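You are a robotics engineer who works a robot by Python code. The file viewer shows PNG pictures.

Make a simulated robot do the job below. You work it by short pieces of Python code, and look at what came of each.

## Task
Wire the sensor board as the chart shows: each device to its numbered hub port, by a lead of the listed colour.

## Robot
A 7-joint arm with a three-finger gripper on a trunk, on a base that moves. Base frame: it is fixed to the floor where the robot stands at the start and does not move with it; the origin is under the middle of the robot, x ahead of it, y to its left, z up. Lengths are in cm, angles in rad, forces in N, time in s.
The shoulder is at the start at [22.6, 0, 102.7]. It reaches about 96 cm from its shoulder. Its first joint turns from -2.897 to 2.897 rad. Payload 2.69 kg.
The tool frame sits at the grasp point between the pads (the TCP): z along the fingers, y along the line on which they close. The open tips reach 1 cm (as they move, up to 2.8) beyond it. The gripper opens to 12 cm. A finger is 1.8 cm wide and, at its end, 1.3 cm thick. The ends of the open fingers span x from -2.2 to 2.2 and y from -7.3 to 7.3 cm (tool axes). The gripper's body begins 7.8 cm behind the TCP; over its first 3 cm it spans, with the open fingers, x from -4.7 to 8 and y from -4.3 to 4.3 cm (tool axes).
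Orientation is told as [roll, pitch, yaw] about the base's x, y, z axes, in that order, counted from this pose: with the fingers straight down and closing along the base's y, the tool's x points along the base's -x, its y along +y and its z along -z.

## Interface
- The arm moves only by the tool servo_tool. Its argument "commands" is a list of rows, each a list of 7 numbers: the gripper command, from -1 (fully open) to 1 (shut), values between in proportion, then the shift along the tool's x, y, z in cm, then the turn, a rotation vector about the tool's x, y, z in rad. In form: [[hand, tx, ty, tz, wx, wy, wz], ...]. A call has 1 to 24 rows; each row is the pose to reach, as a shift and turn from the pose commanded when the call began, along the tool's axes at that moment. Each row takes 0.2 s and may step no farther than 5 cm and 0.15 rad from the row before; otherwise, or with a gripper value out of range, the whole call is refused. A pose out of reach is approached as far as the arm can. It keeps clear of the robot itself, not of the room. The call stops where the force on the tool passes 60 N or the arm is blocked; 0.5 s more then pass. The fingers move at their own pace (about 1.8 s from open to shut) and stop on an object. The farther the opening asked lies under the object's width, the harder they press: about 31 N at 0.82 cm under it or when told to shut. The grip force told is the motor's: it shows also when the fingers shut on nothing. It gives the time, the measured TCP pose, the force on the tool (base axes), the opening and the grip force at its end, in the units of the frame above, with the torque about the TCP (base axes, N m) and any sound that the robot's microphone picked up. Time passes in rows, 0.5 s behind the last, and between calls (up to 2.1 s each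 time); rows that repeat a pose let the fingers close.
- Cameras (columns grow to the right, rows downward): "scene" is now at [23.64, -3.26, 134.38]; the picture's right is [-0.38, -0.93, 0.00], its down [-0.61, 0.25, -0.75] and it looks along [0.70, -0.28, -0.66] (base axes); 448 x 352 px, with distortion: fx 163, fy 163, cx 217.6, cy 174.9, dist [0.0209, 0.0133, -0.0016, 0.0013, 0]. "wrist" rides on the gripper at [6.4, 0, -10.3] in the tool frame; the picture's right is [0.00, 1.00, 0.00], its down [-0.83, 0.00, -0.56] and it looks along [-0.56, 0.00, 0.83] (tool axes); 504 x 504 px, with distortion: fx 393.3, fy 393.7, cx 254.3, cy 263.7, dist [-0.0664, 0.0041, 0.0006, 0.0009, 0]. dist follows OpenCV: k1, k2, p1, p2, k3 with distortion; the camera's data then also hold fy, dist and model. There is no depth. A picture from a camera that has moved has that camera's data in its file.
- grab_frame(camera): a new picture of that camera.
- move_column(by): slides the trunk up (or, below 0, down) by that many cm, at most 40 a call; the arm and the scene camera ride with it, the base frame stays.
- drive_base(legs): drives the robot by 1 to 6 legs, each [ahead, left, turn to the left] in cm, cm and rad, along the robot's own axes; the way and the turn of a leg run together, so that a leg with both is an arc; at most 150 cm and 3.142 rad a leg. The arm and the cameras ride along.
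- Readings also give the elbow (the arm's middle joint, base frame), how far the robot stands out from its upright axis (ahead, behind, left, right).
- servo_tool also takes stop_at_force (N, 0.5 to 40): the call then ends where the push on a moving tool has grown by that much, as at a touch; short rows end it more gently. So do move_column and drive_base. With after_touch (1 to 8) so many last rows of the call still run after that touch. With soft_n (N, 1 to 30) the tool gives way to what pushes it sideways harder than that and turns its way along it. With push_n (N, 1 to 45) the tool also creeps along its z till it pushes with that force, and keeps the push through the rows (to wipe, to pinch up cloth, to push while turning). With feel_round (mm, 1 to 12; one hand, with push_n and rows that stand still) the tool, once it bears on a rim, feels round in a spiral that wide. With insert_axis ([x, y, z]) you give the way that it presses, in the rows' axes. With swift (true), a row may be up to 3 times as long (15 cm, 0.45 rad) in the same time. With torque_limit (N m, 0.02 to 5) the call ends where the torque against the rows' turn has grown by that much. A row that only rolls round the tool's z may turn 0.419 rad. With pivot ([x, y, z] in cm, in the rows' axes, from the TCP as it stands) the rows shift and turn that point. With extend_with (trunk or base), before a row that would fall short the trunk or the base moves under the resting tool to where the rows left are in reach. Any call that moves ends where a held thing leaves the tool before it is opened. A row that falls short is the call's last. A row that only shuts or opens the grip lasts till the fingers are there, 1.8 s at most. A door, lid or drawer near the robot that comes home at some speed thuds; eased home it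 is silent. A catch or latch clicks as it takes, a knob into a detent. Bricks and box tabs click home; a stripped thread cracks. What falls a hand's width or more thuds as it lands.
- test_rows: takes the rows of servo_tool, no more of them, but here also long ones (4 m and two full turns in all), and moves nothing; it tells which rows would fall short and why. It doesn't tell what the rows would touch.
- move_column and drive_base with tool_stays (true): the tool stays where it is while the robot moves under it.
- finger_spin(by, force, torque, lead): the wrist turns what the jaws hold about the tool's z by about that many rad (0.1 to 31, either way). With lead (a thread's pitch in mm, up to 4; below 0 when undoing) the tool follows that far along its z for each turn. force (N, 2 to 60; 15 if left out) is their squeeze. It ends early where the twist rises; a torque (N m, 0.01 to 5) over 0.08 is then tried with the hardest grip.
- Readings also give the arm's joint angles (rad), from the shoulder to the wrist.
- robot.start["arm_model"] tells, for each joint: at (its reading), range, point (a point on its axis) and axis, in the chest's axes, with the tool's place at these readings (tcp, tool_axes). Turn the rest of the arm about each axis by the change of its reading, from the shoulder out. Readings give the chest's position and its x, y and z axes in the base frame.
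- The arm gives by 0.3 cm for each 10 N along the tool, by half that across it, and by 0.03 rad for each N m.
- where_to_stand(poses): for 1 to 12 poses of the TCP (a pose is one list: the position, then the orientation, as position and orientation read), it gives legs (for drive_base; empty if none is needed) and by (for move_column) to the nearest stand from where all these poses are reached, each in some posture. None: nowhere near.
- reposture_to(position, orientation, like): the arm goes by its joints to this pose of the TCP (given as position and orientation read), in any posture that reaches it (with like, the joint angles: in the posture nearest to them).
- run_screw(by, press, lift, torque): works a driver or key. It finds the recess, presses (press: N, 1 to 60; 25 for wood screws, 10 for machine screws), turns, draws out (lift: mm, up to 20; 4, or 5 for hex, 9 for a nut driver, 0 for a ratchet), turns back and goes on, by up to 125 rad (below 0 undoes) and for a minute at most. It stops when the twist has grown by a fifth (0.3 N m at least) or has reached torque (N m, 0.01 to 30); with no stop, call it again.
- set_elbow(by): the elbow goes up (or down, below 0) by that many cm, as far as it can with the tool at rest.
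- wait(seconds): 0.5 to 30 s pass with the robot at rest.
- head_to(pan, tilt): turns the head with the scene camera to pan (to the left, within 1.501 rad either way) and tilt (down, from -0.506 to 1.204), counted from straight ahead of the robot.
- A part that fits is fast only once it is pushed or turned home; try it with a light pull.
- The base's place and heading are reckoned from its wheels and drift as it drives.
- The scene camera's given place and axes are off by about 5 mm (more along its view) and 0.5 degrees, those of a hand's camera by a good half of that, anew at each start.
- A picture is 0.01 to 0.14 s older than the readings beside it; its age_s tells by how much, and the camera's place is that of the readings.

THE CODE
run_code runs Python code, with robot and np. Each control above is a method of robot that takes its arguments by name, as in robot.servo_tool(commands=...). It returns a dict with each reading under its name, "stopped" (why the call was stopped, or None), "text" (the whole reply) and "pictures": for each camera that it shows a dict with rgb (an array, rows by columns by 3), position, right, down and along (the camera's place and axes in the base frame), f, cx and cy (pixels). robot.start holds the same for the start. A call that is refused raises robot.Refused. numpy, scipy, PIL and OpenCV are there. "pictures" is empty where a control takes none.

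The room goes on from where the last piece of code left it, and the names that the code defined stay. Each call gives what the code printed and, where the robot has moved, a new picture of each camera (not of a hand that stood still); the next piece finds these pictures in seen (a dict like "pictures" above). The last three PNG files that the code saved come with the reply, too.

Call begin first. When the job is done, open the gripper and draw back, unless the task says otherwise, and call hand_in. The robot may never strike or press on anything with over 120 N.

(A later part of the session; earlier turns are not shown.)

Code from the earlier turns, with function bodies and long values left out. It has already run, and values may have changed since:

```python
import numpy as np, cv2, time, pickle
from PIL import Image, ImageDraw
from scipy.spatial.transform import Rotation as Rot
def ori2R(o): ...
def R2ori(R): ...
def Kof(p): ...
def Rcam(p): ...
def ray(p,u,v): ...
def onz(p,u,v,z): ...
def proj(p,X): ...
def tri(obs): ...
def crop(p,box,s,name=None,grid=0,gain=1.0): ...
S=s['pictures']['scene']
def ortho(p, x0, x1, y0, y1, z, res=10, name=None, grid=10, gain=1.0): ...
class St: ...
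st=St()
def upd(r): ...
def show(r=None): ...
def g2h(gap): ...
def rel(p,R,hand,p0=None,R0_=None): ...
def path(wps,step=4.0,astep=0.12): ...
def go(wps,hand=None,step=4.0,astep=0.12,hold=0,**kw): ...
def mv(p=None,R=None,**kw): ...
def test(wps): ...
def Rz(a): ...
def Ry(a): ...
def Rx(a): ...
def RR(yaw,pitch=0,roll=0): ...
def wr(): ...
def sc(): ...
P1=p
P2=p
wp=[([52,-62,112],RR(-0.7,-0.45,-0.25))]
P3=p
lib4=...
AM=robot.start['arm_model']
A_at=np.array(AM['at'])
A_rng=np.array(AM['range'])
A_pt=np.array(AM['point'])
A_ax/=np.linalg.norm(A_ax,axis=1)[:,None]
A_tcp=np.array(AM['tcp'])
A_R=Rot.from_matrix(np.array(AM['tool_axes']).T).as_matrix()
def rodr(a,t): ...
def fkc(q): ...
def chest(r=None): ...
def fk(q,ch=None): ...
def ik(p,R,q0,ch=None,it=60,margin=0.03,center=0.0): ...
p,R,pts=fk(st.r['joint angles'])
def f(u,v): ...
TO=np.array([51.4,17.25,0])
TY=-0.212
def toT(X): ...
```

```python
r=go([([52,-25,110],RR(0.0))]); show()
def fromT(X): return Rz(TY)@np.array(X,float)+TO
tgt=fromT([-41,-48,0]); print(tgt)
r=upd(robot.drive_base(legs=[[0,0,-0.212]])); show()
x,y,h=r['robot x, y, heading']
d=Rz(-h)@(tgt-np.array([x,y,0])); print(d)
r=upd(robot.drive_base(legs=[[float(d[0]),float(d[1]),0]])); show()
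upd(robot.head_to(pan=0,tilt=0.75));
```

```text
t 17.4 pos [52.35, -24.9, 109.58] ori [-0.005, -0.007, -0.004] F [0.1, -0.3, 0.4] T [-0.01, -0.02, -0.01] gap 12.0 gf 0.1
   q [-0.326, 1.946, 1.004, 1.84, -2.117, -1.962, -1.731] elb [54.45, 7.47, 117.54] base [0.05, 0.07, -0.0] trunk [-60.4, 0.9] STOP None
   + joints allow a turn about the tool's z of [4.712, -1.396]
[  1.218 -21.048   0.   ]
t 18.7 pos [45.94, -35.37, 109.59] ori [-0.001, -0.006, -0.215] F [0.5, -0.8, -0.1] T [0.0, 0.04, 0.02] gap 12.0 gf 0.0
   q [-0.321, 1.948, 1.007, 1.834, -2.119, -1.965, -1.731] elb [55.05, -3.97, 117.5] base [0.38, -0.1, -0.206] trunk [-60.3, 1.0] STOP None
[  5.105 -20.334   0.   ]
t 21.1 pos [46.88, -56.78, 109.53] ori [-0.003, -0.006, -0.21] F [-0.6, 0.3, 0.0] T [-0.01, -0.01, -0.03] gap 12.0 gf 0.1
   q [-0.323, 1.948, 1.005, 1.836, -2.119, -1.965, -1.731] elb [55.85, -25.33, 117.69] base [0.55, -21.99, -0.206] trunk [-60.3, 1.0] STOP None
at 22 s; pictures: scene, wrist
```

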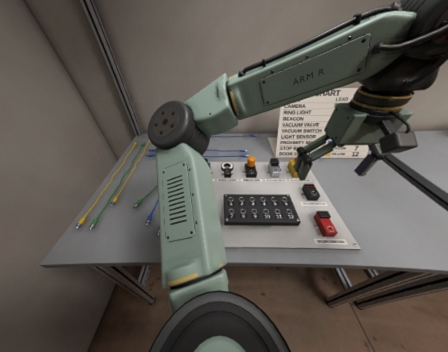

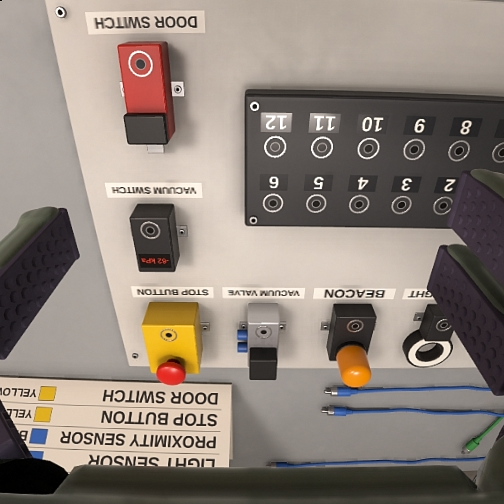

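```python
lib5=r'''
TO=np.array([51.4,17.25,0]);TY=-0.212
def toT(X): return Rz(-TY)@(np.array(X,float)-TO)
def fromT(X): return Rz(TY)@np.array(X,float)+TO
def upd(r):
    st.r=r; st.p=toT(r['position']); st.R=Rz(-TY)@ori2R(r['orientation']); st.q=np.array(r['joint angles'])
    st.F=Rz(-TY)@np.array(r['force']); st.T=Rz(-TY)@np.array(r['torque']); st.gap=r['finger_gap']; return r
def chest(r=None):
    r=r or st.r; return toT(r['chest position']),Rz(-TY)@np.array(r['chest axes']).T
def show(r=None):
    r=r or st.r
    print('t',r['t'],'p',st.p.round(2),'ori',R2ori(st.R),'F',st.F.round(1),'T',st.T.round(2),'gap',r['finger_gap'],'gf',r['gripper_force'])
    print('   q',r['joint angles'],'elb',toT(r['elbow']).round(1),'trunk',r['trunk travel left (down, up)'][1],'STOP',r['stopped'])
    known=set(robot.start.keys())
    for k in r:
        if k not in known and not k.startswith('joints allow'): print('   +',k,r[k])
    for ln in r['text'].split('\n'):
        if ln.split(':')[0] not in r: print('   >',ln)
def picT(p):
    p=dict(p); p['position']=toT(p['position'])
    for k in ('right','down','along'): p[k]=Rz(-TY)@np.array(p[k])
    return p
st.he=None
def wr():
    r=upd(robot.grab_frame(camera='wrist')) if st.grabreads else robot.grab_frame(camera='wrist')
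    p=picT(r['pictures']['wrist']); p['tp']=st.p.copy(); p['tR']=st.R.copy(); p['q']=st.q.copy(); p['gap']=st.gap
    p['pos0']=p['position'].copy(); p['R0']=Rcam(p)
    if st.he is not None: applyhe(p,st.he)
    return p
def applyhe(p,he):
    Rc=p['R0']@Rot.from_rotvec(he[3:6]).as_matrix(); p['position']=p['pos0']+p['R0']@he[:3]
    p['right'],p['down'],p['along']=Rc.T; return p
def sc(): return picT(robot.grab_frame(camera='scene')['pictures']['scene'])
def big(p,name='a.png',s=2.5):
    im=Image.fromarray(p['rgb']); im.resize((int(im.width*s),int(im.height*s)),Image.LANCZOS).save(name)
'''
open('lib5.py','w').write(lib5); exec(lib5)
g=robot.grab_frame(camera='wrist'); print(g.keys()); st.grabreads='position' in g
upd(st.r); show(); print(chest(), st.grabreads)
CAL=[wr()]
views=[([12,-62,104],RR(0,0,0)),([20,-62,103],RR(0,0.35,0)),([12,-55,103],RR(-0.7,0,0)),([20,-72,102],RR(0.0,0.0,0.5)),([16,-68,102],RR(0.7,0,0)),([10,-62,100],RR(0,-0.4,0)),([20,-52,102],RR(0,0,-0.5)),([14,-46,104],RR(0,0,0)),([26,-50,106],RR(0,0.2,0))]
test(views)
```

```text
dict_keys(['stopped', 'text', 'taken', 'pictures'])
t 22.4 p [ 11.18 -73.35 109.53] ori [-0.003 -0.006  0.002] F [ 0.3  0.5 -0.1] T [-0.02  0.02  0.  ] gap 12.0 gf 0.1
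   q [-0.323, 1.948, 1.007, 1.836, -2.119, -1.965, -1.731] elb [ 13.3 -40.7 117.7] trunk 1.0 STOP None
(array([-28.858, -48.467, 102.62 ]), array([[ 1.   , -0.006,  0.   ],
       [ 0.006,  1.   ,  0.   ],
       [ 0.   ,  0.   ,  1.   ]])) False
would fall short: row 4 (row 4: joint 2, 6 at its end (1 is at the shoulder); short by 0.4 cm and 0.017 rad; another posture of the arm reaches the last pose; with extend_with the robot looks for a place from which the rows are in reach)
at 22 s; pictures: scene, wrist
```

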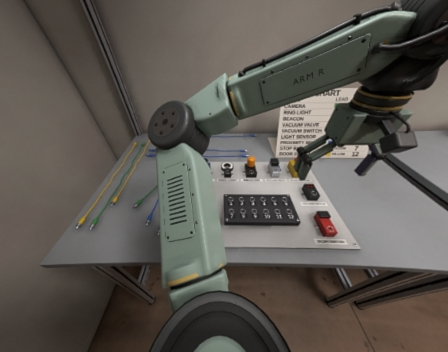

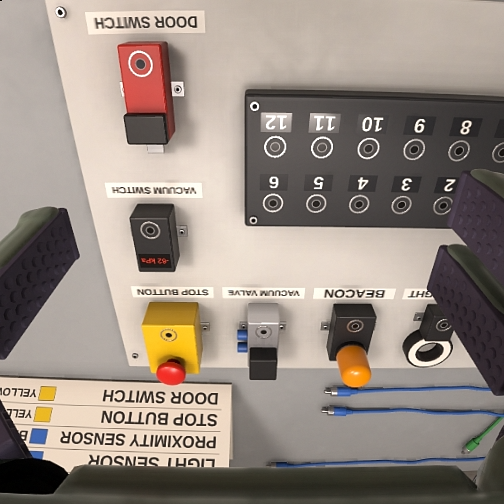

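```python
def look(w=0.5):
    upd(robot.wait(seconds=w)); return wr()
views=[([12,-62,104],RR(0,0,0)),([20,-62,103],RR(0,0.35,0)),([12,-55,103],RR(-0.7,0,0)),([18,-70,103],RR(0.0,0.0,0.35)),([16,-68,102],RR(0.7,0,0)),([10,-62,100],RR(0,-0.4,0)),([20,-55,103],RR(0,0,-0.5)),([14,-46,104],RR(0,0,0)),([26,-50,106],RR(0,0.1,0)),([28,-72,105],RR(0,0.0,0))]
for w in views:
    r=go([w]); CAL.append(look()); show()
    if r['stopped']: break
def sheet(ps,name,cols=3,s=1.0):
    ims=[p['rgb'] if isinstance(p,dict) else np.array(p) for p in ps]
    while len(ims)%cols: ims.append(np.zeros_like(ims[0]))
    im=Image.fromarray(np.vstack([np.hstack(ims[i:i+cols]) for i in range(0,len(ims),cols)]))
    im.resize((int(im.width*s),int(im.height*s)),Image.LANCZOS).save(name)
sheet(CAL,'a.png',4,0.75)
```

```text
t 24.3 p [ 11.75 -61.87 104.43] ori [0.003 0.002 0.001] F [-0.5  0.5  0.3] T [-0.01 -0.01 -0.03] gap 12.0 gf 0.1
   q [-0.747, 1.908, 1.005, 2.103, -2.169, -1.843, -1.534] elb [  7.3 -27.7 116.5] trunk 1.0 STOP None
   + mean force [-0.01, -0.21, 0.05]
t 25.9 p [ 20.27 -62.04 102.38] ori [0.003 0.351 0.001] F [-0.3  0.6  0. ] T [-0.01 -0.02 -0.04] gap 12.0 gf 0.1
   q [-0.599, 1.874, 1.274, 1.662, -2.257, -1.953, -1.258] elb [ 11.  -32.  114.3] trunk 1.0 STOP None
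   + mean force [-0.05, 0.06, -0.68]
t 28.3 p [ 11.84 -54.93 103.03] ori [-0.001 -0.004 -0.701] F [-0.1 -0.1  1.1] T [-0.01 -0.    0.02] gap 12.0 gf 0.1
   q [-0.991, 1.89, 0.984, 2.183, -2.185, -1.819, -0.665] elb [  1.6 -21.6 115.7] trunk 1.0 STOP None
   + mean force [-0.16, -0.2, 0.18]
t 30.6 p [ 17.95 -70.09 103.22] ori [0.352 0.001 0.002] F [0.4 0.1 0.1] T [0.02 0.04 0.01] gap 12.0 gf 0.2
   q [-0.293, 2.126, 1.436, 1.714, -2.1, -1.958, -1.457] elb [ 11.5 -42.9 122.2] trunk 1.0 STOP None
   + mean force [-0.01, 0.43, 0.49]
t 32.9 p [ 16.21 -68.04 101.92] ori [0.001 0.002 0.697] F [-0.3  0.5 -0.8] T [-0.03 -0.02  0.02] gap 12.0 gf 0.1
   q [-0.583, 1.986, 1.204, 1.951, -2.1, -1.728, -2.18] elb [ 10.1 -33.2 118.2] trunk 1.0 STOP None
   + mean force [0.04, 0.02, -0.36]
t 35.2 p [  9.93 -61.97  99.91] ori [-0.005 -0.4    0.004] F [-0.3 -0.2  0.2] T [ 0.03 -0.03  0.  ] gap 12.0 gf 0.1
   q [-0.784, 1.894, 0.946, 2.464, -1.864, -1.756, -1.763] elb [  6.7 -26.4 115.9] trunk 1.0 STOP None
   + mean force [-0.34, 0.25, -0.05]
t 37.3 p [ 20.15 -54.95 103.15] ori [-0.499 -0.002  0.001] F [-0.4  0.  -1. ] T [-0.02 -0.02  0.03] gap 12.0 gf 0.0
   q [-0.995, 1.501, 0.935, 2.023, -2.042, -1.717, -1.159] elb [  3.1 -19.6 102.6] trunk 0.4 STOP None
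   + mean force [0.24, -0.2, 0.21]
t 39.2 p [ 13.79 -46.07 104.03] ori [-0.002  0.003 -0.002] F [-0.2 -0.   0. ] T [-0.    0.02 -0.02] gap 12.0 gf 0.0
   q [-1.236, 1.873, 0.997, 2.143, -2.157, -1.847, -1.075] elb [ -5.1 -17.8 115.9] trunk 0.4 STOP None
   + mean force [0.13, 0.13, 0.07]
t 41.0 p [ 25.85 -50.01 105.91] ori [0.005 0.095 0.004] F [-0.4 -1.6  0.3] T [ 0.04  0.01 -0.01] gap 12.0 gf 0.0
   q [-0.88, 1.944, 1.215, 1.67, -2.075, -1.92, -0.946] elb [  4.8 -24.9 117.6] trunk 0.4 STOP None
   + mean force [0.28, -0.31, -0.21]
t 43.2 p [ 28.29 -71.95 104.87] ori [-0.004  0.    -0.003] F [-0.3  0.  -0.2] T [ 0.02 -0.03  0.04] gap 12.0 gf 0.1
   q [-0.349, 2.026, 1.393, 1.463, -2.018, -1.777, -1.192] elb [ 12.5 -40.6 119.6] trunk 0.4 STOP None
   + mean force [-0.09, 0.15, 0.18]
at 43 s; pictures: scene, wrist, a.png
```

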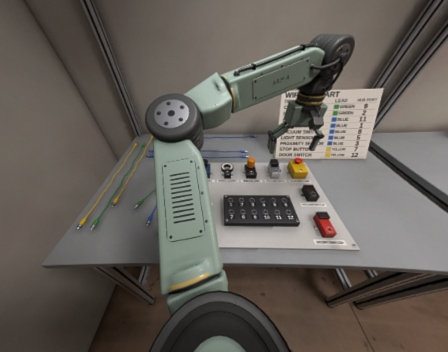

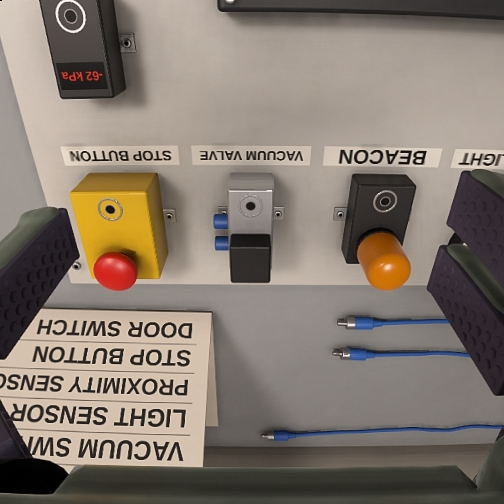

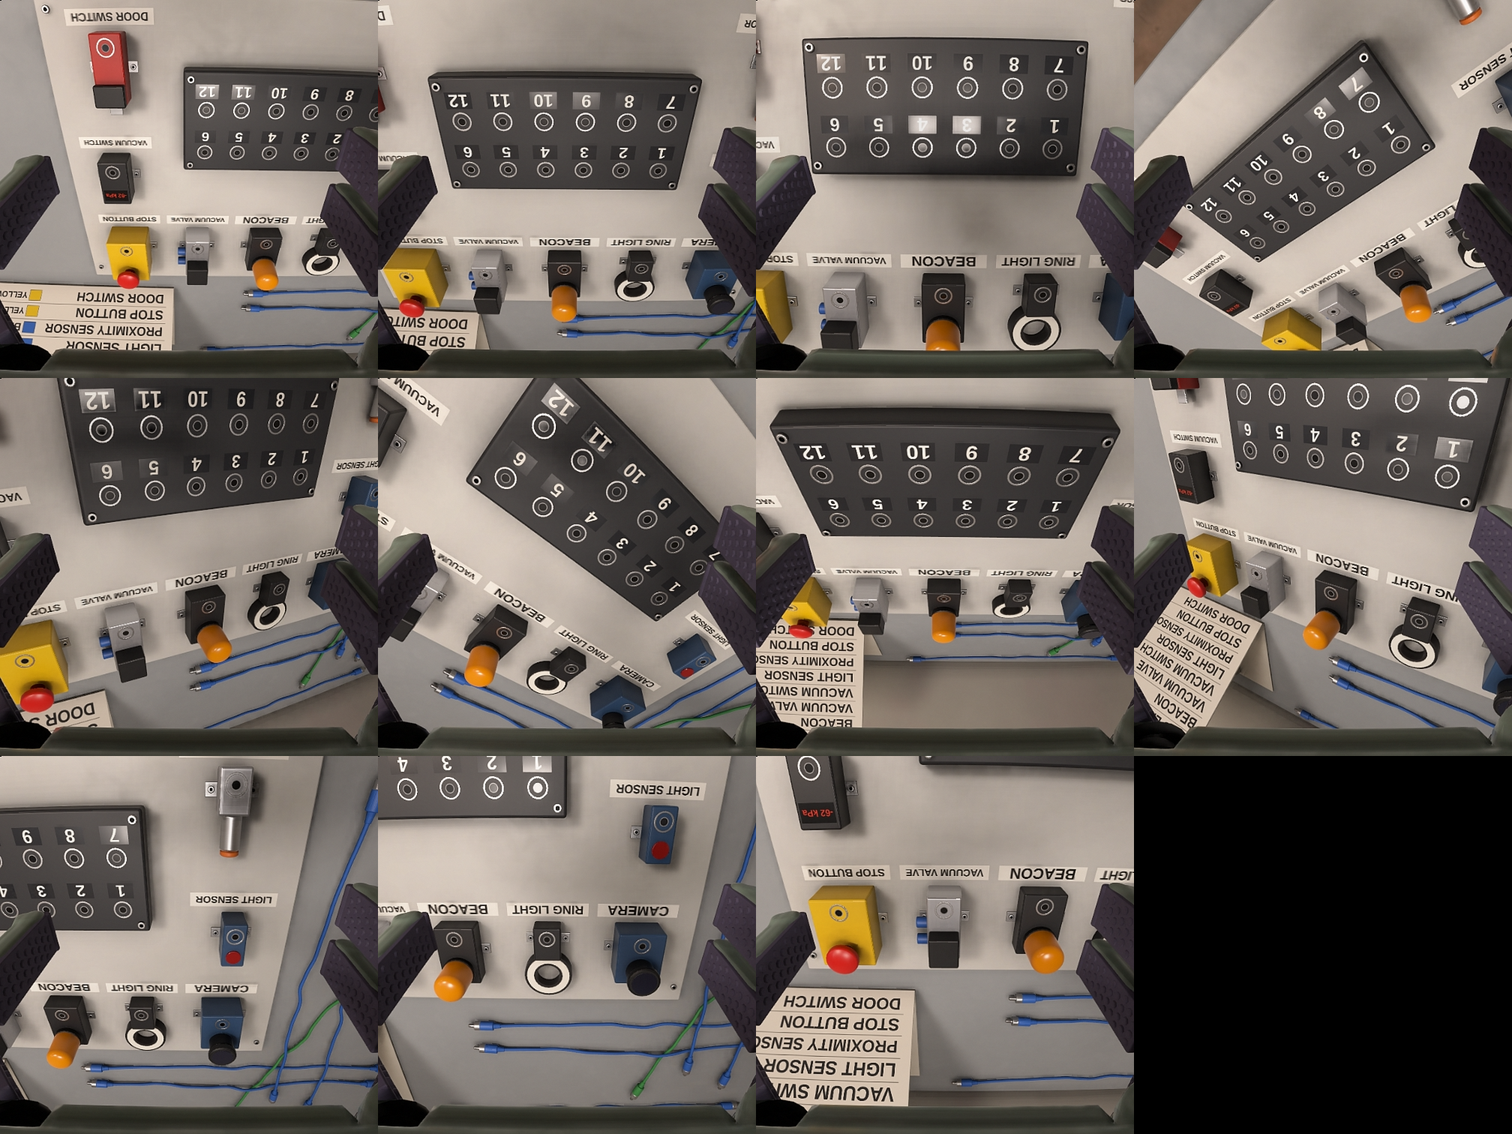

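```python
def sh(x,y,cols=4,s=0.75):
    X=x/s;Y=y/s; i=int(Y//504)*cols+int(X//504); return (CAL[i],X%504,Y%504)
init={'p1':[(656,171),(1052,148),(659,598),(537,788)],'p6':[(470,169),(836,147),(505,477),(204,152)],'p7':[(666,123),(1057,89),(1369,102),(116,858)],'p12':[(462,121),(832,87),(543,427),(206,110)],
'door':[(105,48)],'vsw':[(113,173),(808,768),(1179,466)],'stop':[(126,249),(839,912),(24,661)],'valve':[(197,249),(944,910),(125,632),(839,300)],'beacon':[(266,244),(1045,906),(943,295),(454,940)],
'ring':[(547,940),(1043,296),(1417,617)],'camera':[(642,946),(222,1024),(711,270)],'light':[(663,821),(234,937),(689,657)],'prox':[(235,785)]}
SK={}
for k,v in init.items():
    if len(v)>1:
        X,e=tri([sh(*a) for a in v]); SK[k]=X; print(k,X,np.round(e,2))
SK['door']=tri([sh(105,48),(picT(P2),*f(736,1204))])[0]; SK['prox']=tri([sh(235,785),(picT(P1),*f(110,1135))])[0]
print(SK['door'],SK['prox'])
for i in range(6):
    SK['p%d'%(i+1)]=SK['p1']+(SK['p6']-SK['p1'])*i/5 if 0<i<5 else SK['p%d'%(i+1)]
    SK['p%d'%(i+7)]=SK['p7']+(SK['p12']-SK['p7'])*i/5 if 0<i<5 else SK['p%d'%(i+7)]
def patch(p,X,h=1.6,res=30):
    return np.array(ortho(p,X[0]-h,X[0]+h,X[1]-h,X[1]+h,X[2],res,grid=0))
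names=list(SK)
rows=[np.hstack([cv2.resize(patch(p,SK[k]),(72,72)) for k in names]) for p in CAL]
print(names)
Image.fromarray(np.vstack(rows)).save('a.png')
```

```text
p1 [ 19.723 -52.799  88.423] [0.08 0.16 0.05 0.05]
p6 [ 19.68  -71.836  88.13 ] [0.05 0.06 0.06 0.06]
p7 [ 14.695 -52.737  88.613] [0.1  0.05 0.11 0.05]
p12 [ 14.642 -71.755  88.208] [0.03 0.09 0.14 0.06]
vsw [ 22.078 -82.82   88.938] [0.08 0.08 0.01]
stop [ 34.13  -82.439  89.79 ] [0.31 0.03 0.32]
valve [ 34.262 -72.375  89.213] [0.1  0.05 0.11 0.02]
beacon [ 34.223 -62.3    88.221] [0.14 0.05 0.08 0.17]
ring [ 34.133 -52.364  88.181] [0.21 0.28 0.47]
camera [ 35.325 -42.16   88.001] [0.39 0.52 0.48]
light [ 23.023 -41.704  87.836] [0.77 0.13 0.71]
[  8.303 -81.738  88.839] [  8.931 -42.741  88.274]
['p1', 'p6', 'p7', 'p12', 'vsw', 'stop', 'valve', 'beacon', 'ring', 'camera', 'light', 'door', 'prox', 'p2', 'p8', 'p3', 'p9', 'p4', 'p10', 'p5', 'p11']
at 43 s; pictures: a.png
```

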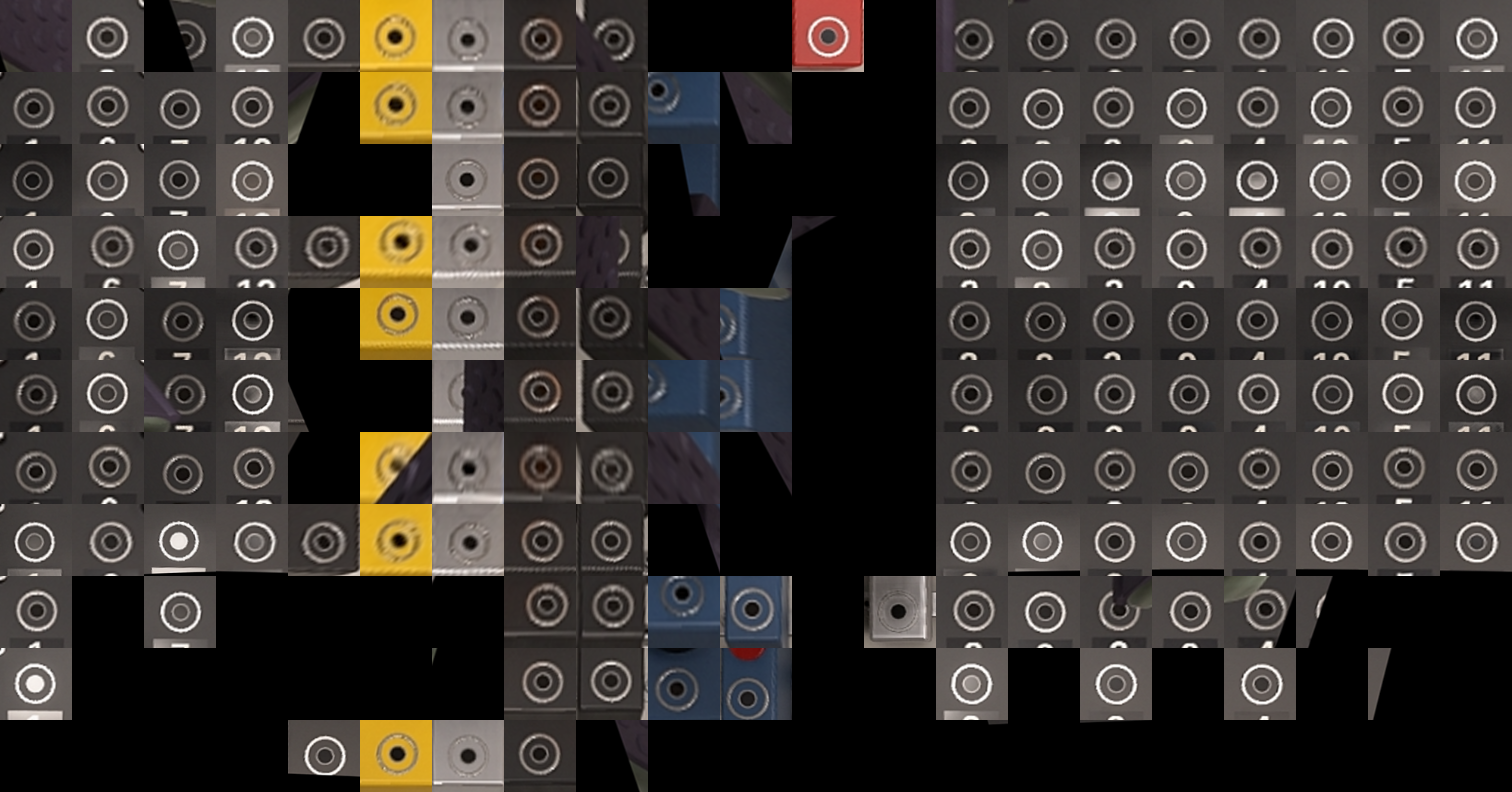

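```python
lib6=r'''
from scipy.optimize import least_squares, minimize
from scipy import ndimage as ndi
def patch(p,X,h=1.6,res=30,gain=1.0):
    return np.array(ortho(p,X[0]-h,X[0]+h,X[1]-h,X[1]+h,X[2],res,grid=0,gain=gain))
_rr=np.arange(0.1,1.08,0.04);_aa=np.arange(48)*np.pi/24
def findring(p,X,h=2.2,res=30,search=0.9):
    im=patch(p,X,h,res).astype(float); g=im.mean(2)
    if (im.sum(2)[int((h-1.0)*res):int((h+1.0)*res),int((h-1.0)*res):int((h+1.0)*res)]==0).mean()>0.02: return None,0
    g=ndi.gaussian_filter(g,0.8)
    def score(c):
        r=(h-c[0]-np.outer(_rr,np.cos(_aa)))*res-.5; cc=(h-c[1]-np.outer(_rr,np.sin(_aa)))*res-.5
        v=ndi.map_coordinates(g,[r,cc],order=1,mode='nearest')
        return 1-v.var(1).mean()/(v.var()+1e-6)
    gs=np.arange(-search,search+1e-6,0.08)
    best=max(((score((a,b)),a,b) for a in gs for b in gs))
    o=minimize(lambda c:-score(c),best[1:],method='Nelder-Mead',options=dict(xatol=0.002,fatol=1e-4,initial_simplex=np.array(best[1:])+np.array([[0,0],[.04,0],[0,.04]])))
    return np.array([X[0]+o.x[0],X[1]+o.x[1],X[2]]),-o.fun
def sheet(ps,name,cols=3,s=1.0):
    ims=[p['rgb'] if isinstance(p,dict) else np.array(p) for p in ps]
    while len(ims)%cols: ims.append(np.zeros_like(ims[0]))
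    im=Image.fromarray(np.vstack([np.hstack(ims[i:i+cols]) for i in range(0,len(ims),cols)]))
    im.resize((int(im.width*s),int(im.height*s)),Image.LANCZOS).save(name)
def look(w=0.5):
    upd(robot.wait(seconds=w)); return wr()
'''
open('lib6.py','w').write(lib6); exec(lib6)
SK['camera']=np.array([34.3,-42.3,89.2]);SK['light']=np.array([22.3,-42.3,88.8])
def collect(CAL):
    O=[]
    for i,p in enumerate(CAL):
        for k in names:
            if ((SK[k]-p['position'])@p['along'])<3: continue
            uv=proj(p,SK[k])[0]
            if not(5<uv[0]<499 and 5<uv[1]<460): continue
            X,sco=findring(p,SK[k])
            if sco>0.55: O.append((i,k,proj(p,X)[0],sco))
    return O
OBS=collect(CAL); print(len(OBS))
def bundle(CAL,OBS,sp=0.03,sa=0.001):
    n=len(CAL);m=len(names)
    def cams(x):
        out=[]
        for i,p in enumerate(CAL):
            q=dict(p); applyhe(q,x[:6]); d=x[6+3*m+6*i:12+3*m+6*i]; applyhe(q,x[:6]+d); out.append(q)
        return out
    def res(x):
        cs=cams(x);Xs=x[6:6+3*m].reshape(m,3); r=[]
        for i in range(n):
            oo=[o for o in OBS if o[0]==i]
            if oo: r.append(((proj(cs[i],Xs[[names.index(o[1]) for o in oo]])-np.array([o[2] for o in oo]))/0.3).ravel())
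        d=x[6+3*m:].reshape(n,6)
        r+= [(d[:,:3]/sp).ravel(),(d[:,3:]/sa).ravel(),x[:3]/0.4,x[3:6]/0.006,(Xs-np.array([SK[k] for k in names])).ravel()/2]
        return np.concatenate(r)
    x0=np.r_[np.zeros(6),np.array([SK[k] for k in names]).ravel(),np.zeros(6*n)]
    o=least_squares(res,x0,loss='soft_l1',x_scale='jac',max_nfev=40)
    print('rms px',np.sqrt(np.mean(o.fun[:2*len(OBS)]**2))*.3,'med',np.median(np.abs(o.fun[:2*len(OBS)]))*.3)
    return o.x[:6],dict(zip(names,o.x[6:6+3*m].reshape(m,3))),o.x[6+3*m:].reshape(n,6)
he,SK2,dd=bundle(CAL,OBS); print(he); print(dd)
for k in sorted(SK2): print(k,SK2[k],sum(o[1]==k for o in OBS))
```

```text
151
rms px 0.05499002308929664 med 0.0351955209836774
[-0.105  0.005  0.136 -0.002  0.002  0.001]
[[ 0.01   0.035 -0.027 -0.002  0.     0.001]
 [-0.014  0.002 -0.016 -0.    -0.001 -0.001]
 [-0.067  0.032  0.003 -0.001 -0.001  0.   ]
 [-0.016 -0.01   0.04   0.002 -0.     0.001]
 [-0.012 -0.13   0.01   0.001 -0.     0.   ]
 [ 0.002 -0.047 -0.062  0.     0.001 -0.001]
 [ 0.021  0.054  0.04  -0.    -0.    -0.   ]
 [ 0.001  0.06  -0.032 -0.001  0.    -0.   ]
 [ 0.019 -0.024  0.089  0.001  0.001  0.   ]
 [ 0.001 -0.003 -0.014  0.    -0.     0.   ]
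 [ 0.02  -0.016  0.008  0.     0.001 -0.   ]]
beacon [ 34.288 -62.374  88.345] 11
camera [ 34.386 -42.363  89.568] 4
door [  8.5   -81.719  88.856] 1
light [ 22.386 -41.801  89.155] 3
p1 [ 19.831 -52.803  88.349] 9
p10 [ 14.779 -64.186  88.343] 8
p11 [ 14.763 -67.986  88.339] 8
p12 [ 14.748 -71.787  88.333] 8
p2 [ 19.812 -56.607  88.346] 10
p3 [ 19.795 -60.409  88.341] 10
p4 [ 19.778 -64.209  88.34 ] 10
p5 [ 19.763 -68.01   88.336] 8
p6 [ 19.745 -71.811  88.332] 8
p7 [ 14.828 -52.783  88.355] 8
p8 [ 14.811 -56.586  88.35 ] 9
p9 [ 14.795 -60.387  88.346] 9
prox [  9.08  -42.691  88.29 ] 1
ring [ 34.329 -52.372  88.159] 9
stop [ 34.201 -82.378  89.931] 6
valve [ 34.252 -72.375  89.334] 8
vsw [ 22.191 -82.816  88.931] 3
at 43 s; pictures: none, as the robot has not moved
```

```python
st.he=he; SK=SK2
for p in CAL: applyhe(p,he)
V=[]
for w in [([40,-45,106],RR(0,0.0,0)),([45,-28,106],RR(0,0.0,0)),([22,-26,106],RR(0,0.15,0)),([10,-30,98],RR(0,0.4,0))]:
    r=go([w]); V.append(look()); show()
    if r['stopped']: break
sheet(V,'a.png',2,1.3)
ortho(V[1],20,72,-66,0,85.6,18,'b.png',gain=1.3)
```

```text
t 45.7 p [ 39.92 -45.01 105.8 ] ori [-0.001  0.002 -0.003] F [ 0.4  0.2 -0.6] T [0. 0. 0.] gap 12.0 gf 0.0
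   q [-0.672, 1.962, 1.396, 1.138, -1.871, -1.883, -0.539] elb [  9.  -30.3 117.3] trunk 0.4 STOP None
   + mean force [-0.06, 0.07, 0.06]
t 47.8 p [ 45.01 -27.99 106.68] ori [0.004 0.    0.007] F [-0.4  0.6  0.9] T [-0.01 -0.01 -0.03] gap 12.0 gf 0.0
   q [-0.492, 1.953, 1.511, 0.349, -1.649, -1.946, 0.119] elb [ 12.1 -35.9 116.9] trunk 0.4 STOP None
   + mean force [0.26, 0.3, -0.04]
t 50.0 p [ 21.8  -25.89 105.89] ori [-0.002  0.148 -0.006] F [ 0.3 -0.4 -0.5] T [ 0.02 -0.03 -0.01] gap 12.0 gf 0.1
   q [-1.328, 1.943, 1.251, 1.567, -2.018, -2.009, -0.37] elb [ -7.8 -16.9 117.3] trunk 0.4 STOP None
   + mean force [0.14, 0.22, 0.21]
t 51.9 p [ 10.43 -29.91  98.  ] ori [ 0.     0.401 -0.004] F [0.1 0.4 0.2] T [ 0.01 -0.01  0.02] gap 12.0 gf 0.0
   q [-1.506, 1.934, 1.358, 1.969, -2.194, -1.963, -0.546] elb [-13.6 -15.3 116.6] trunk 0.4 STOP None
   + mean force [0.17, -0.3, 0.26]
at 52 s; pictures: scene, wrist, a.png, b.png
```

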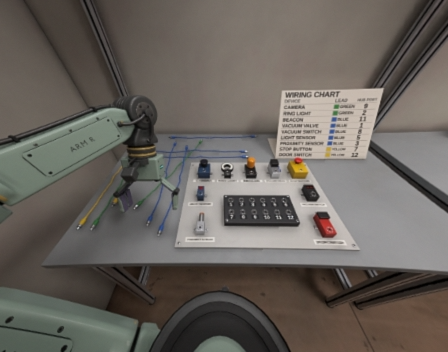

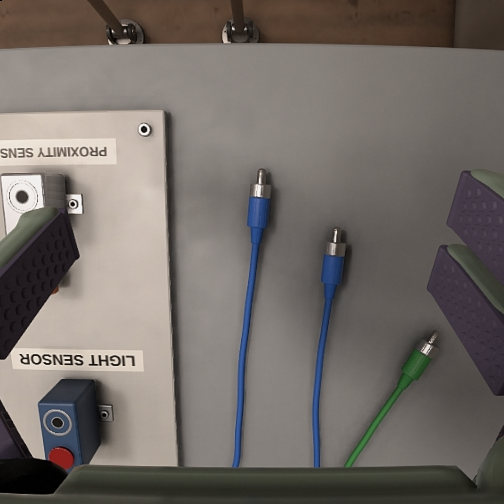

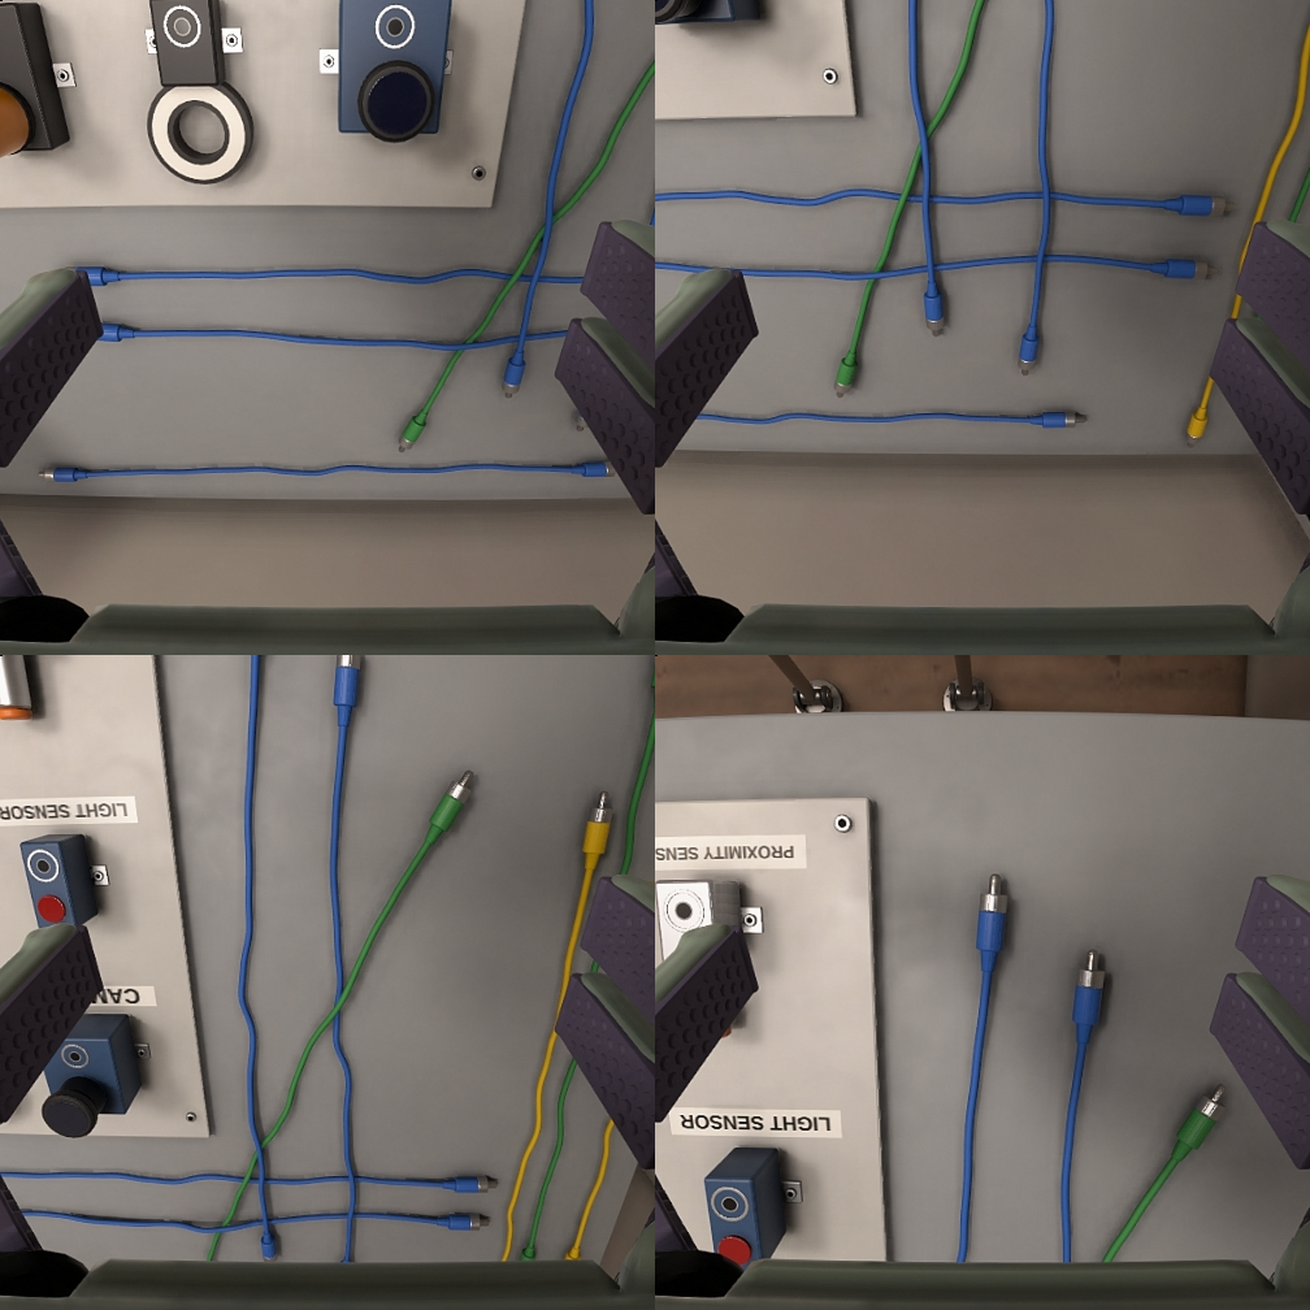

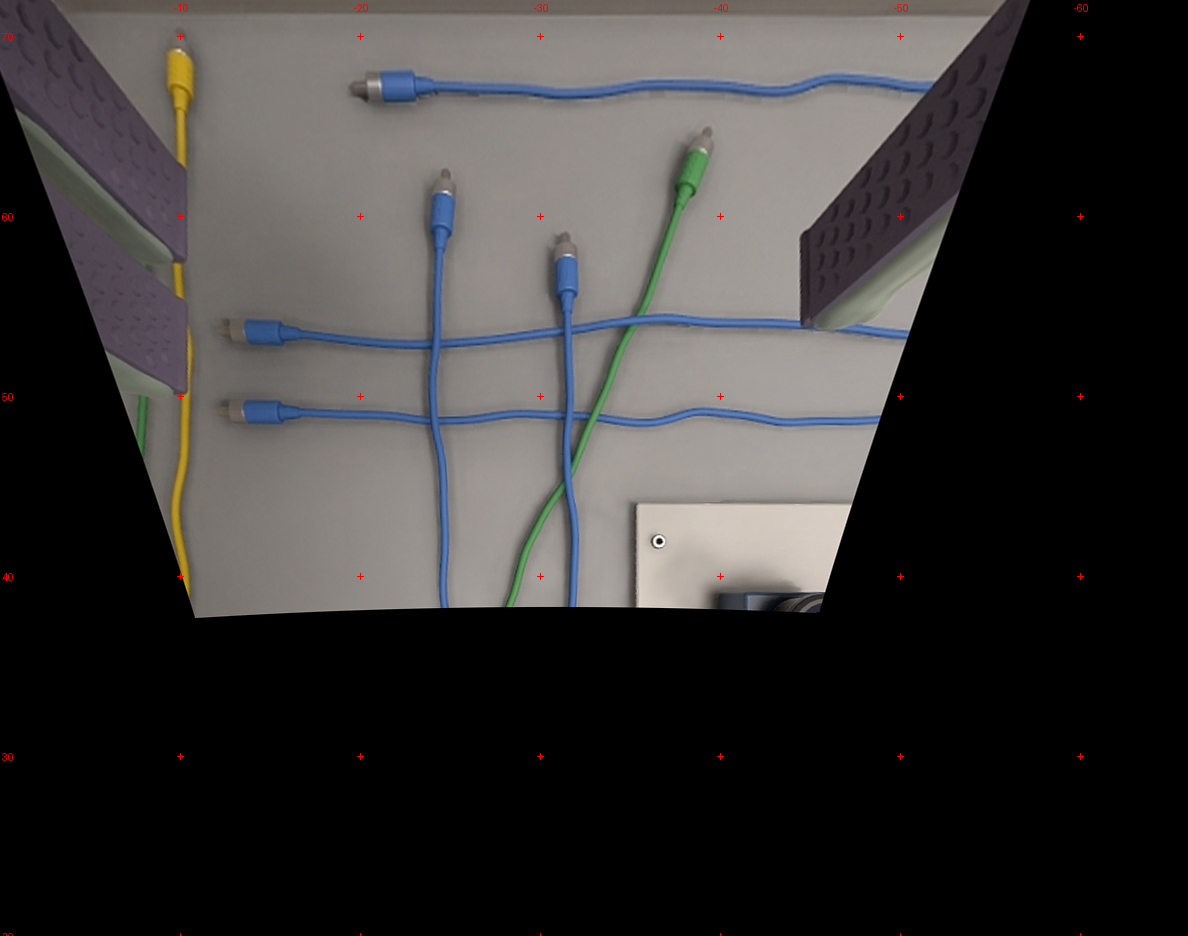

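```python
p=V[3]
print('board screw',tri([(p,145,129),(picT(P1),0,0)][:1]+[(CAL[8],0,0)][:0]) if 0 else '')
# heights by triangulation
print('corner screw back-left',tri([(V[0],478/1.3,172/1.3),(V[1],829/1.3-504,76/1.3),(V[2],190/1.3,1117/1.3-504)]))
print('green tip',tri([(V[3],436,331),(V[2],469/1.3,771/1.3-504)]))
X,sco=findring(p,SK['prox']); print(X,sco)
print('prox',tri([(p,*proj(p,X)[0])]+[(CAL[o[0]],*o[2]) for o in OBS if o[1]=='prox']))
ortho(p,5,17,-34,-23,85.7,90,'a.png',grid=1,gain=1.2)
ims=[]
for gap in [6,3,1.3,0]:
    r=mv(hand=g2h(gap),hold=4); show(); ims.append(look())
FG=ims
sheet(ims,'b.png',2,1.3)
```

```text
board screw 
corner screw back-left (array([ 41.826, -36.62 ,  86.048]), [0.04226920907606033, 0.11810260229188017, 0.14236085919817848])
green tip (array([ 17.751, -18.177,  85.797]), [0.031041031566284506, 0.031041031566284547])
[  9.024 -43.029  88.29 ] 0.9251640956267344
prox (array([  9.038, -42.785,  88.699]), [0.021761748406948056, 0.021761748406947636])
t 53.8 p [ 10.43 -29.91  97.97] ori [-0.002  0.401 -0.005] F [ 0.5 -0.1 -0.7] T [-0.    0.02  0.01] gap 6.03 gf 0.0
   q [-1.506, 1.934, 1.358, 1.969, -2.194, -1.963, -0.548] elb [-13.5 -15.3 116.6] trunk 0.4 STOP None
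   + mean force [-0.09, 0.0, 0.13]
t 55.9 p [ 10.43 -29.91  97.97] ori [-0.002  0.401 -0.005] F [ 0.4 -0.6  0.5] T [ 0.01  0.   -0.05] gap 2.99 gf 0.0
   q [-1.506, 1.934, 1.358, 1.969, -2.194, -1.963, -0.548] elb [-13.5 -15.3 116.6] trunk 0.4 STOP None
   + mean force [-0.13, -0.16, -0.01]
t 58.0 p [ 10.43 -29.91  97.97] ori [-0.002  0.401 -0.005] F [-0.3  0.8 -0.1] T [ 0.02 -0.01  0.02] gap 1.29 gf 0.1
   q [-1.506, 1.934, 1.358, 1.969, -2.194, -1.963, -0.548] elb [-13.5 -15.3 116.6] trunk 0.4 STOP None
   + mean force [-0.01, 0.12, -0.19]
t 60.0 p [ 10.43 -29.91  97.97] ori [-0.002  0.401 -0.005] F [0.6 1.  0.3] T [0.01 0.02 0.05] gap 0.03 gf 25.5
   q [-1.506, 1.934, 1.358, 1.969, -2.194, -1.963, -0.548] elb [-13.5 -15.3 116.6] trunk 0.4 STOP None
   + mean force [0.09, -0.2, -0.02]
at 60 s; pictures: scene, wrist, a.png, b.png
```

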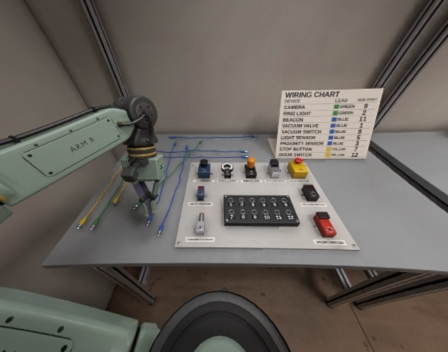

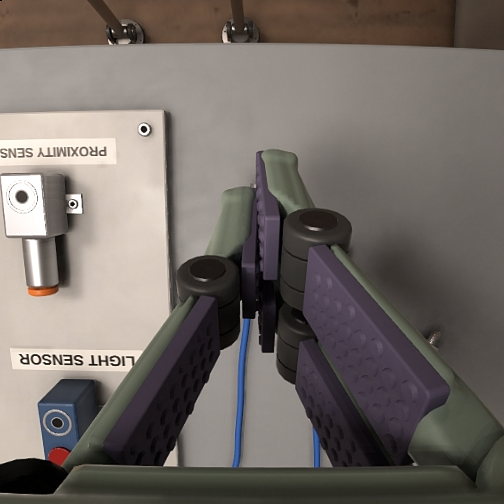

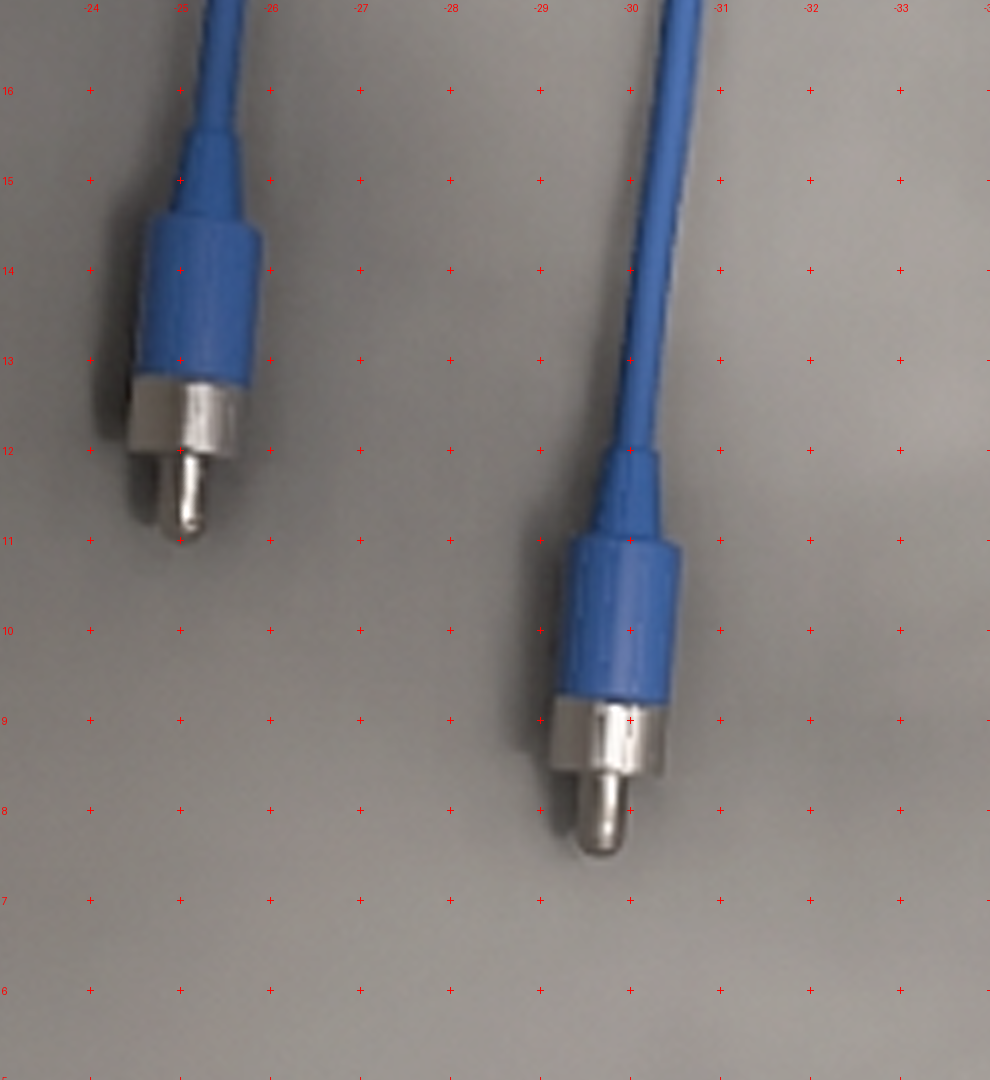

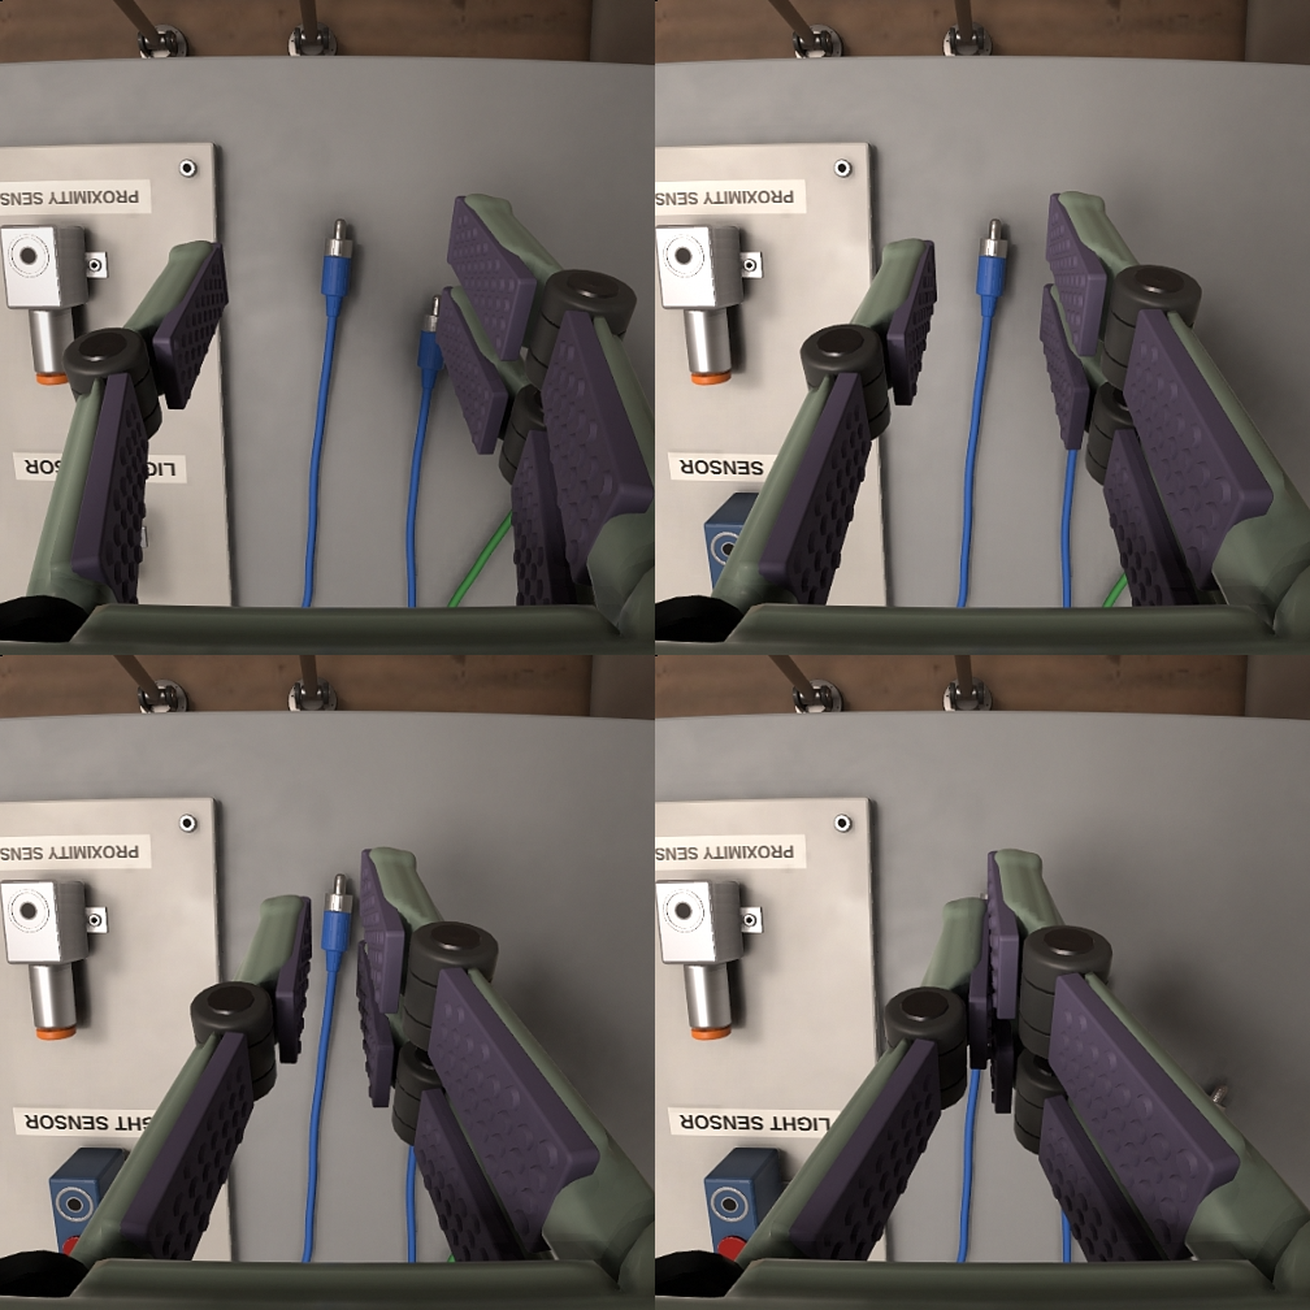

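```python
def intool(p):
    q=dict(p); q['position']=p['tR'].T@(p['position']-p['tp'])
    for k in ('right','down','along'): q[k]=p['tR'].T@p[k]
    return q
def onplane(p,u,v,n,c):
    o,d=ray(p,u,v); n=np.array(n,float); return o+d*(c-o@n)/(d@n)
q=intool(FG[0]); print(q['position'],q['right'],q['down'],q['along'])
for n,uv,y in [('thumb tip near',(222,243),-3.0),('thumb tip far',(229,300),-3.0),('thumb base near',(168,345),-3),('thumb base far',(183,408),-3),('f1 tip near',(456,197),3.0),('f1 tip far',(448,258),3),('f1 base near',(521,283),3),('f1 base far',(503,358),3),('f2 tip near',(443,289),3),('f2 tip far',(437,335),3),('f2 base near',(493,392),3),('f2 base far',(479,452),3)]:
    print(n,onplane(q,uv[0]/1.3,uv[1]/1.3,[0,1,0],y))
q=intool(FG[2])
for n,uv,x in [('thumb tip near',(310,897-655),.9),('thumb tip far',(311,950-655),-.9),('thumb base near',(293,992-655),.9),('f1 tip near',(362,851-655),2.2),('f1 base near',(387,932-655),2.2),('f2 base far',(374,1105-655),-2.2)]:
    print(n,onplane(q,uv[0]/1.3,uv[1]/1.3,[1,0,0],x))
upd(robot.head_to(pan=0.4,tilt=0.7)); S2=sc(); crop(S2,(130,90,290,230),7,'a.png')
crop(FG[2],(150,120,370,370),4.5,'b.png',20,1.3)
```

```text
[  6.228  -0.229 -10.238] [ 0.006  1.    -0.   ] [-0.831  0.005 -0.557] [-0.557  0.003  0.831]
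thumb tip near [ 1.055 -3.     2.073]
thumb tip far [-0.649 -3.     2.122]
thumb base near [ 1.319 -3.    -3.004]
thumb base far [-0.19  -3.    -2.909]
f1 tip near [2.128 3.    2.597]
f1 tip far [0.449 3.    2.554]
f1 base near [ 2.332  3.    -2.59 ]
f1 base far [ 0.766  3.    -2.568]
f2 tip near [-0.54   3.     2.627]
f2 tip far [-2.056  3.     2.565]
f2 base near [-0.119  3.    -2.478]
f2 base far [-1.762  3.    -2.497]
thumb tip near [ 0.9   -0.748  2.52 ]
thumb tip far [-0.9  -0.76  2.89]
thumb base near [ 0.9   -0.915 -2.096]
f1 tip near [2.2   0.579 2.373]
f1 base near [ 2.2    0.785 -2.144]
f2 base far [-2.2    0.799 -2.006]
at 62 s; pictures: scene, wrist, a.png, b.png
```

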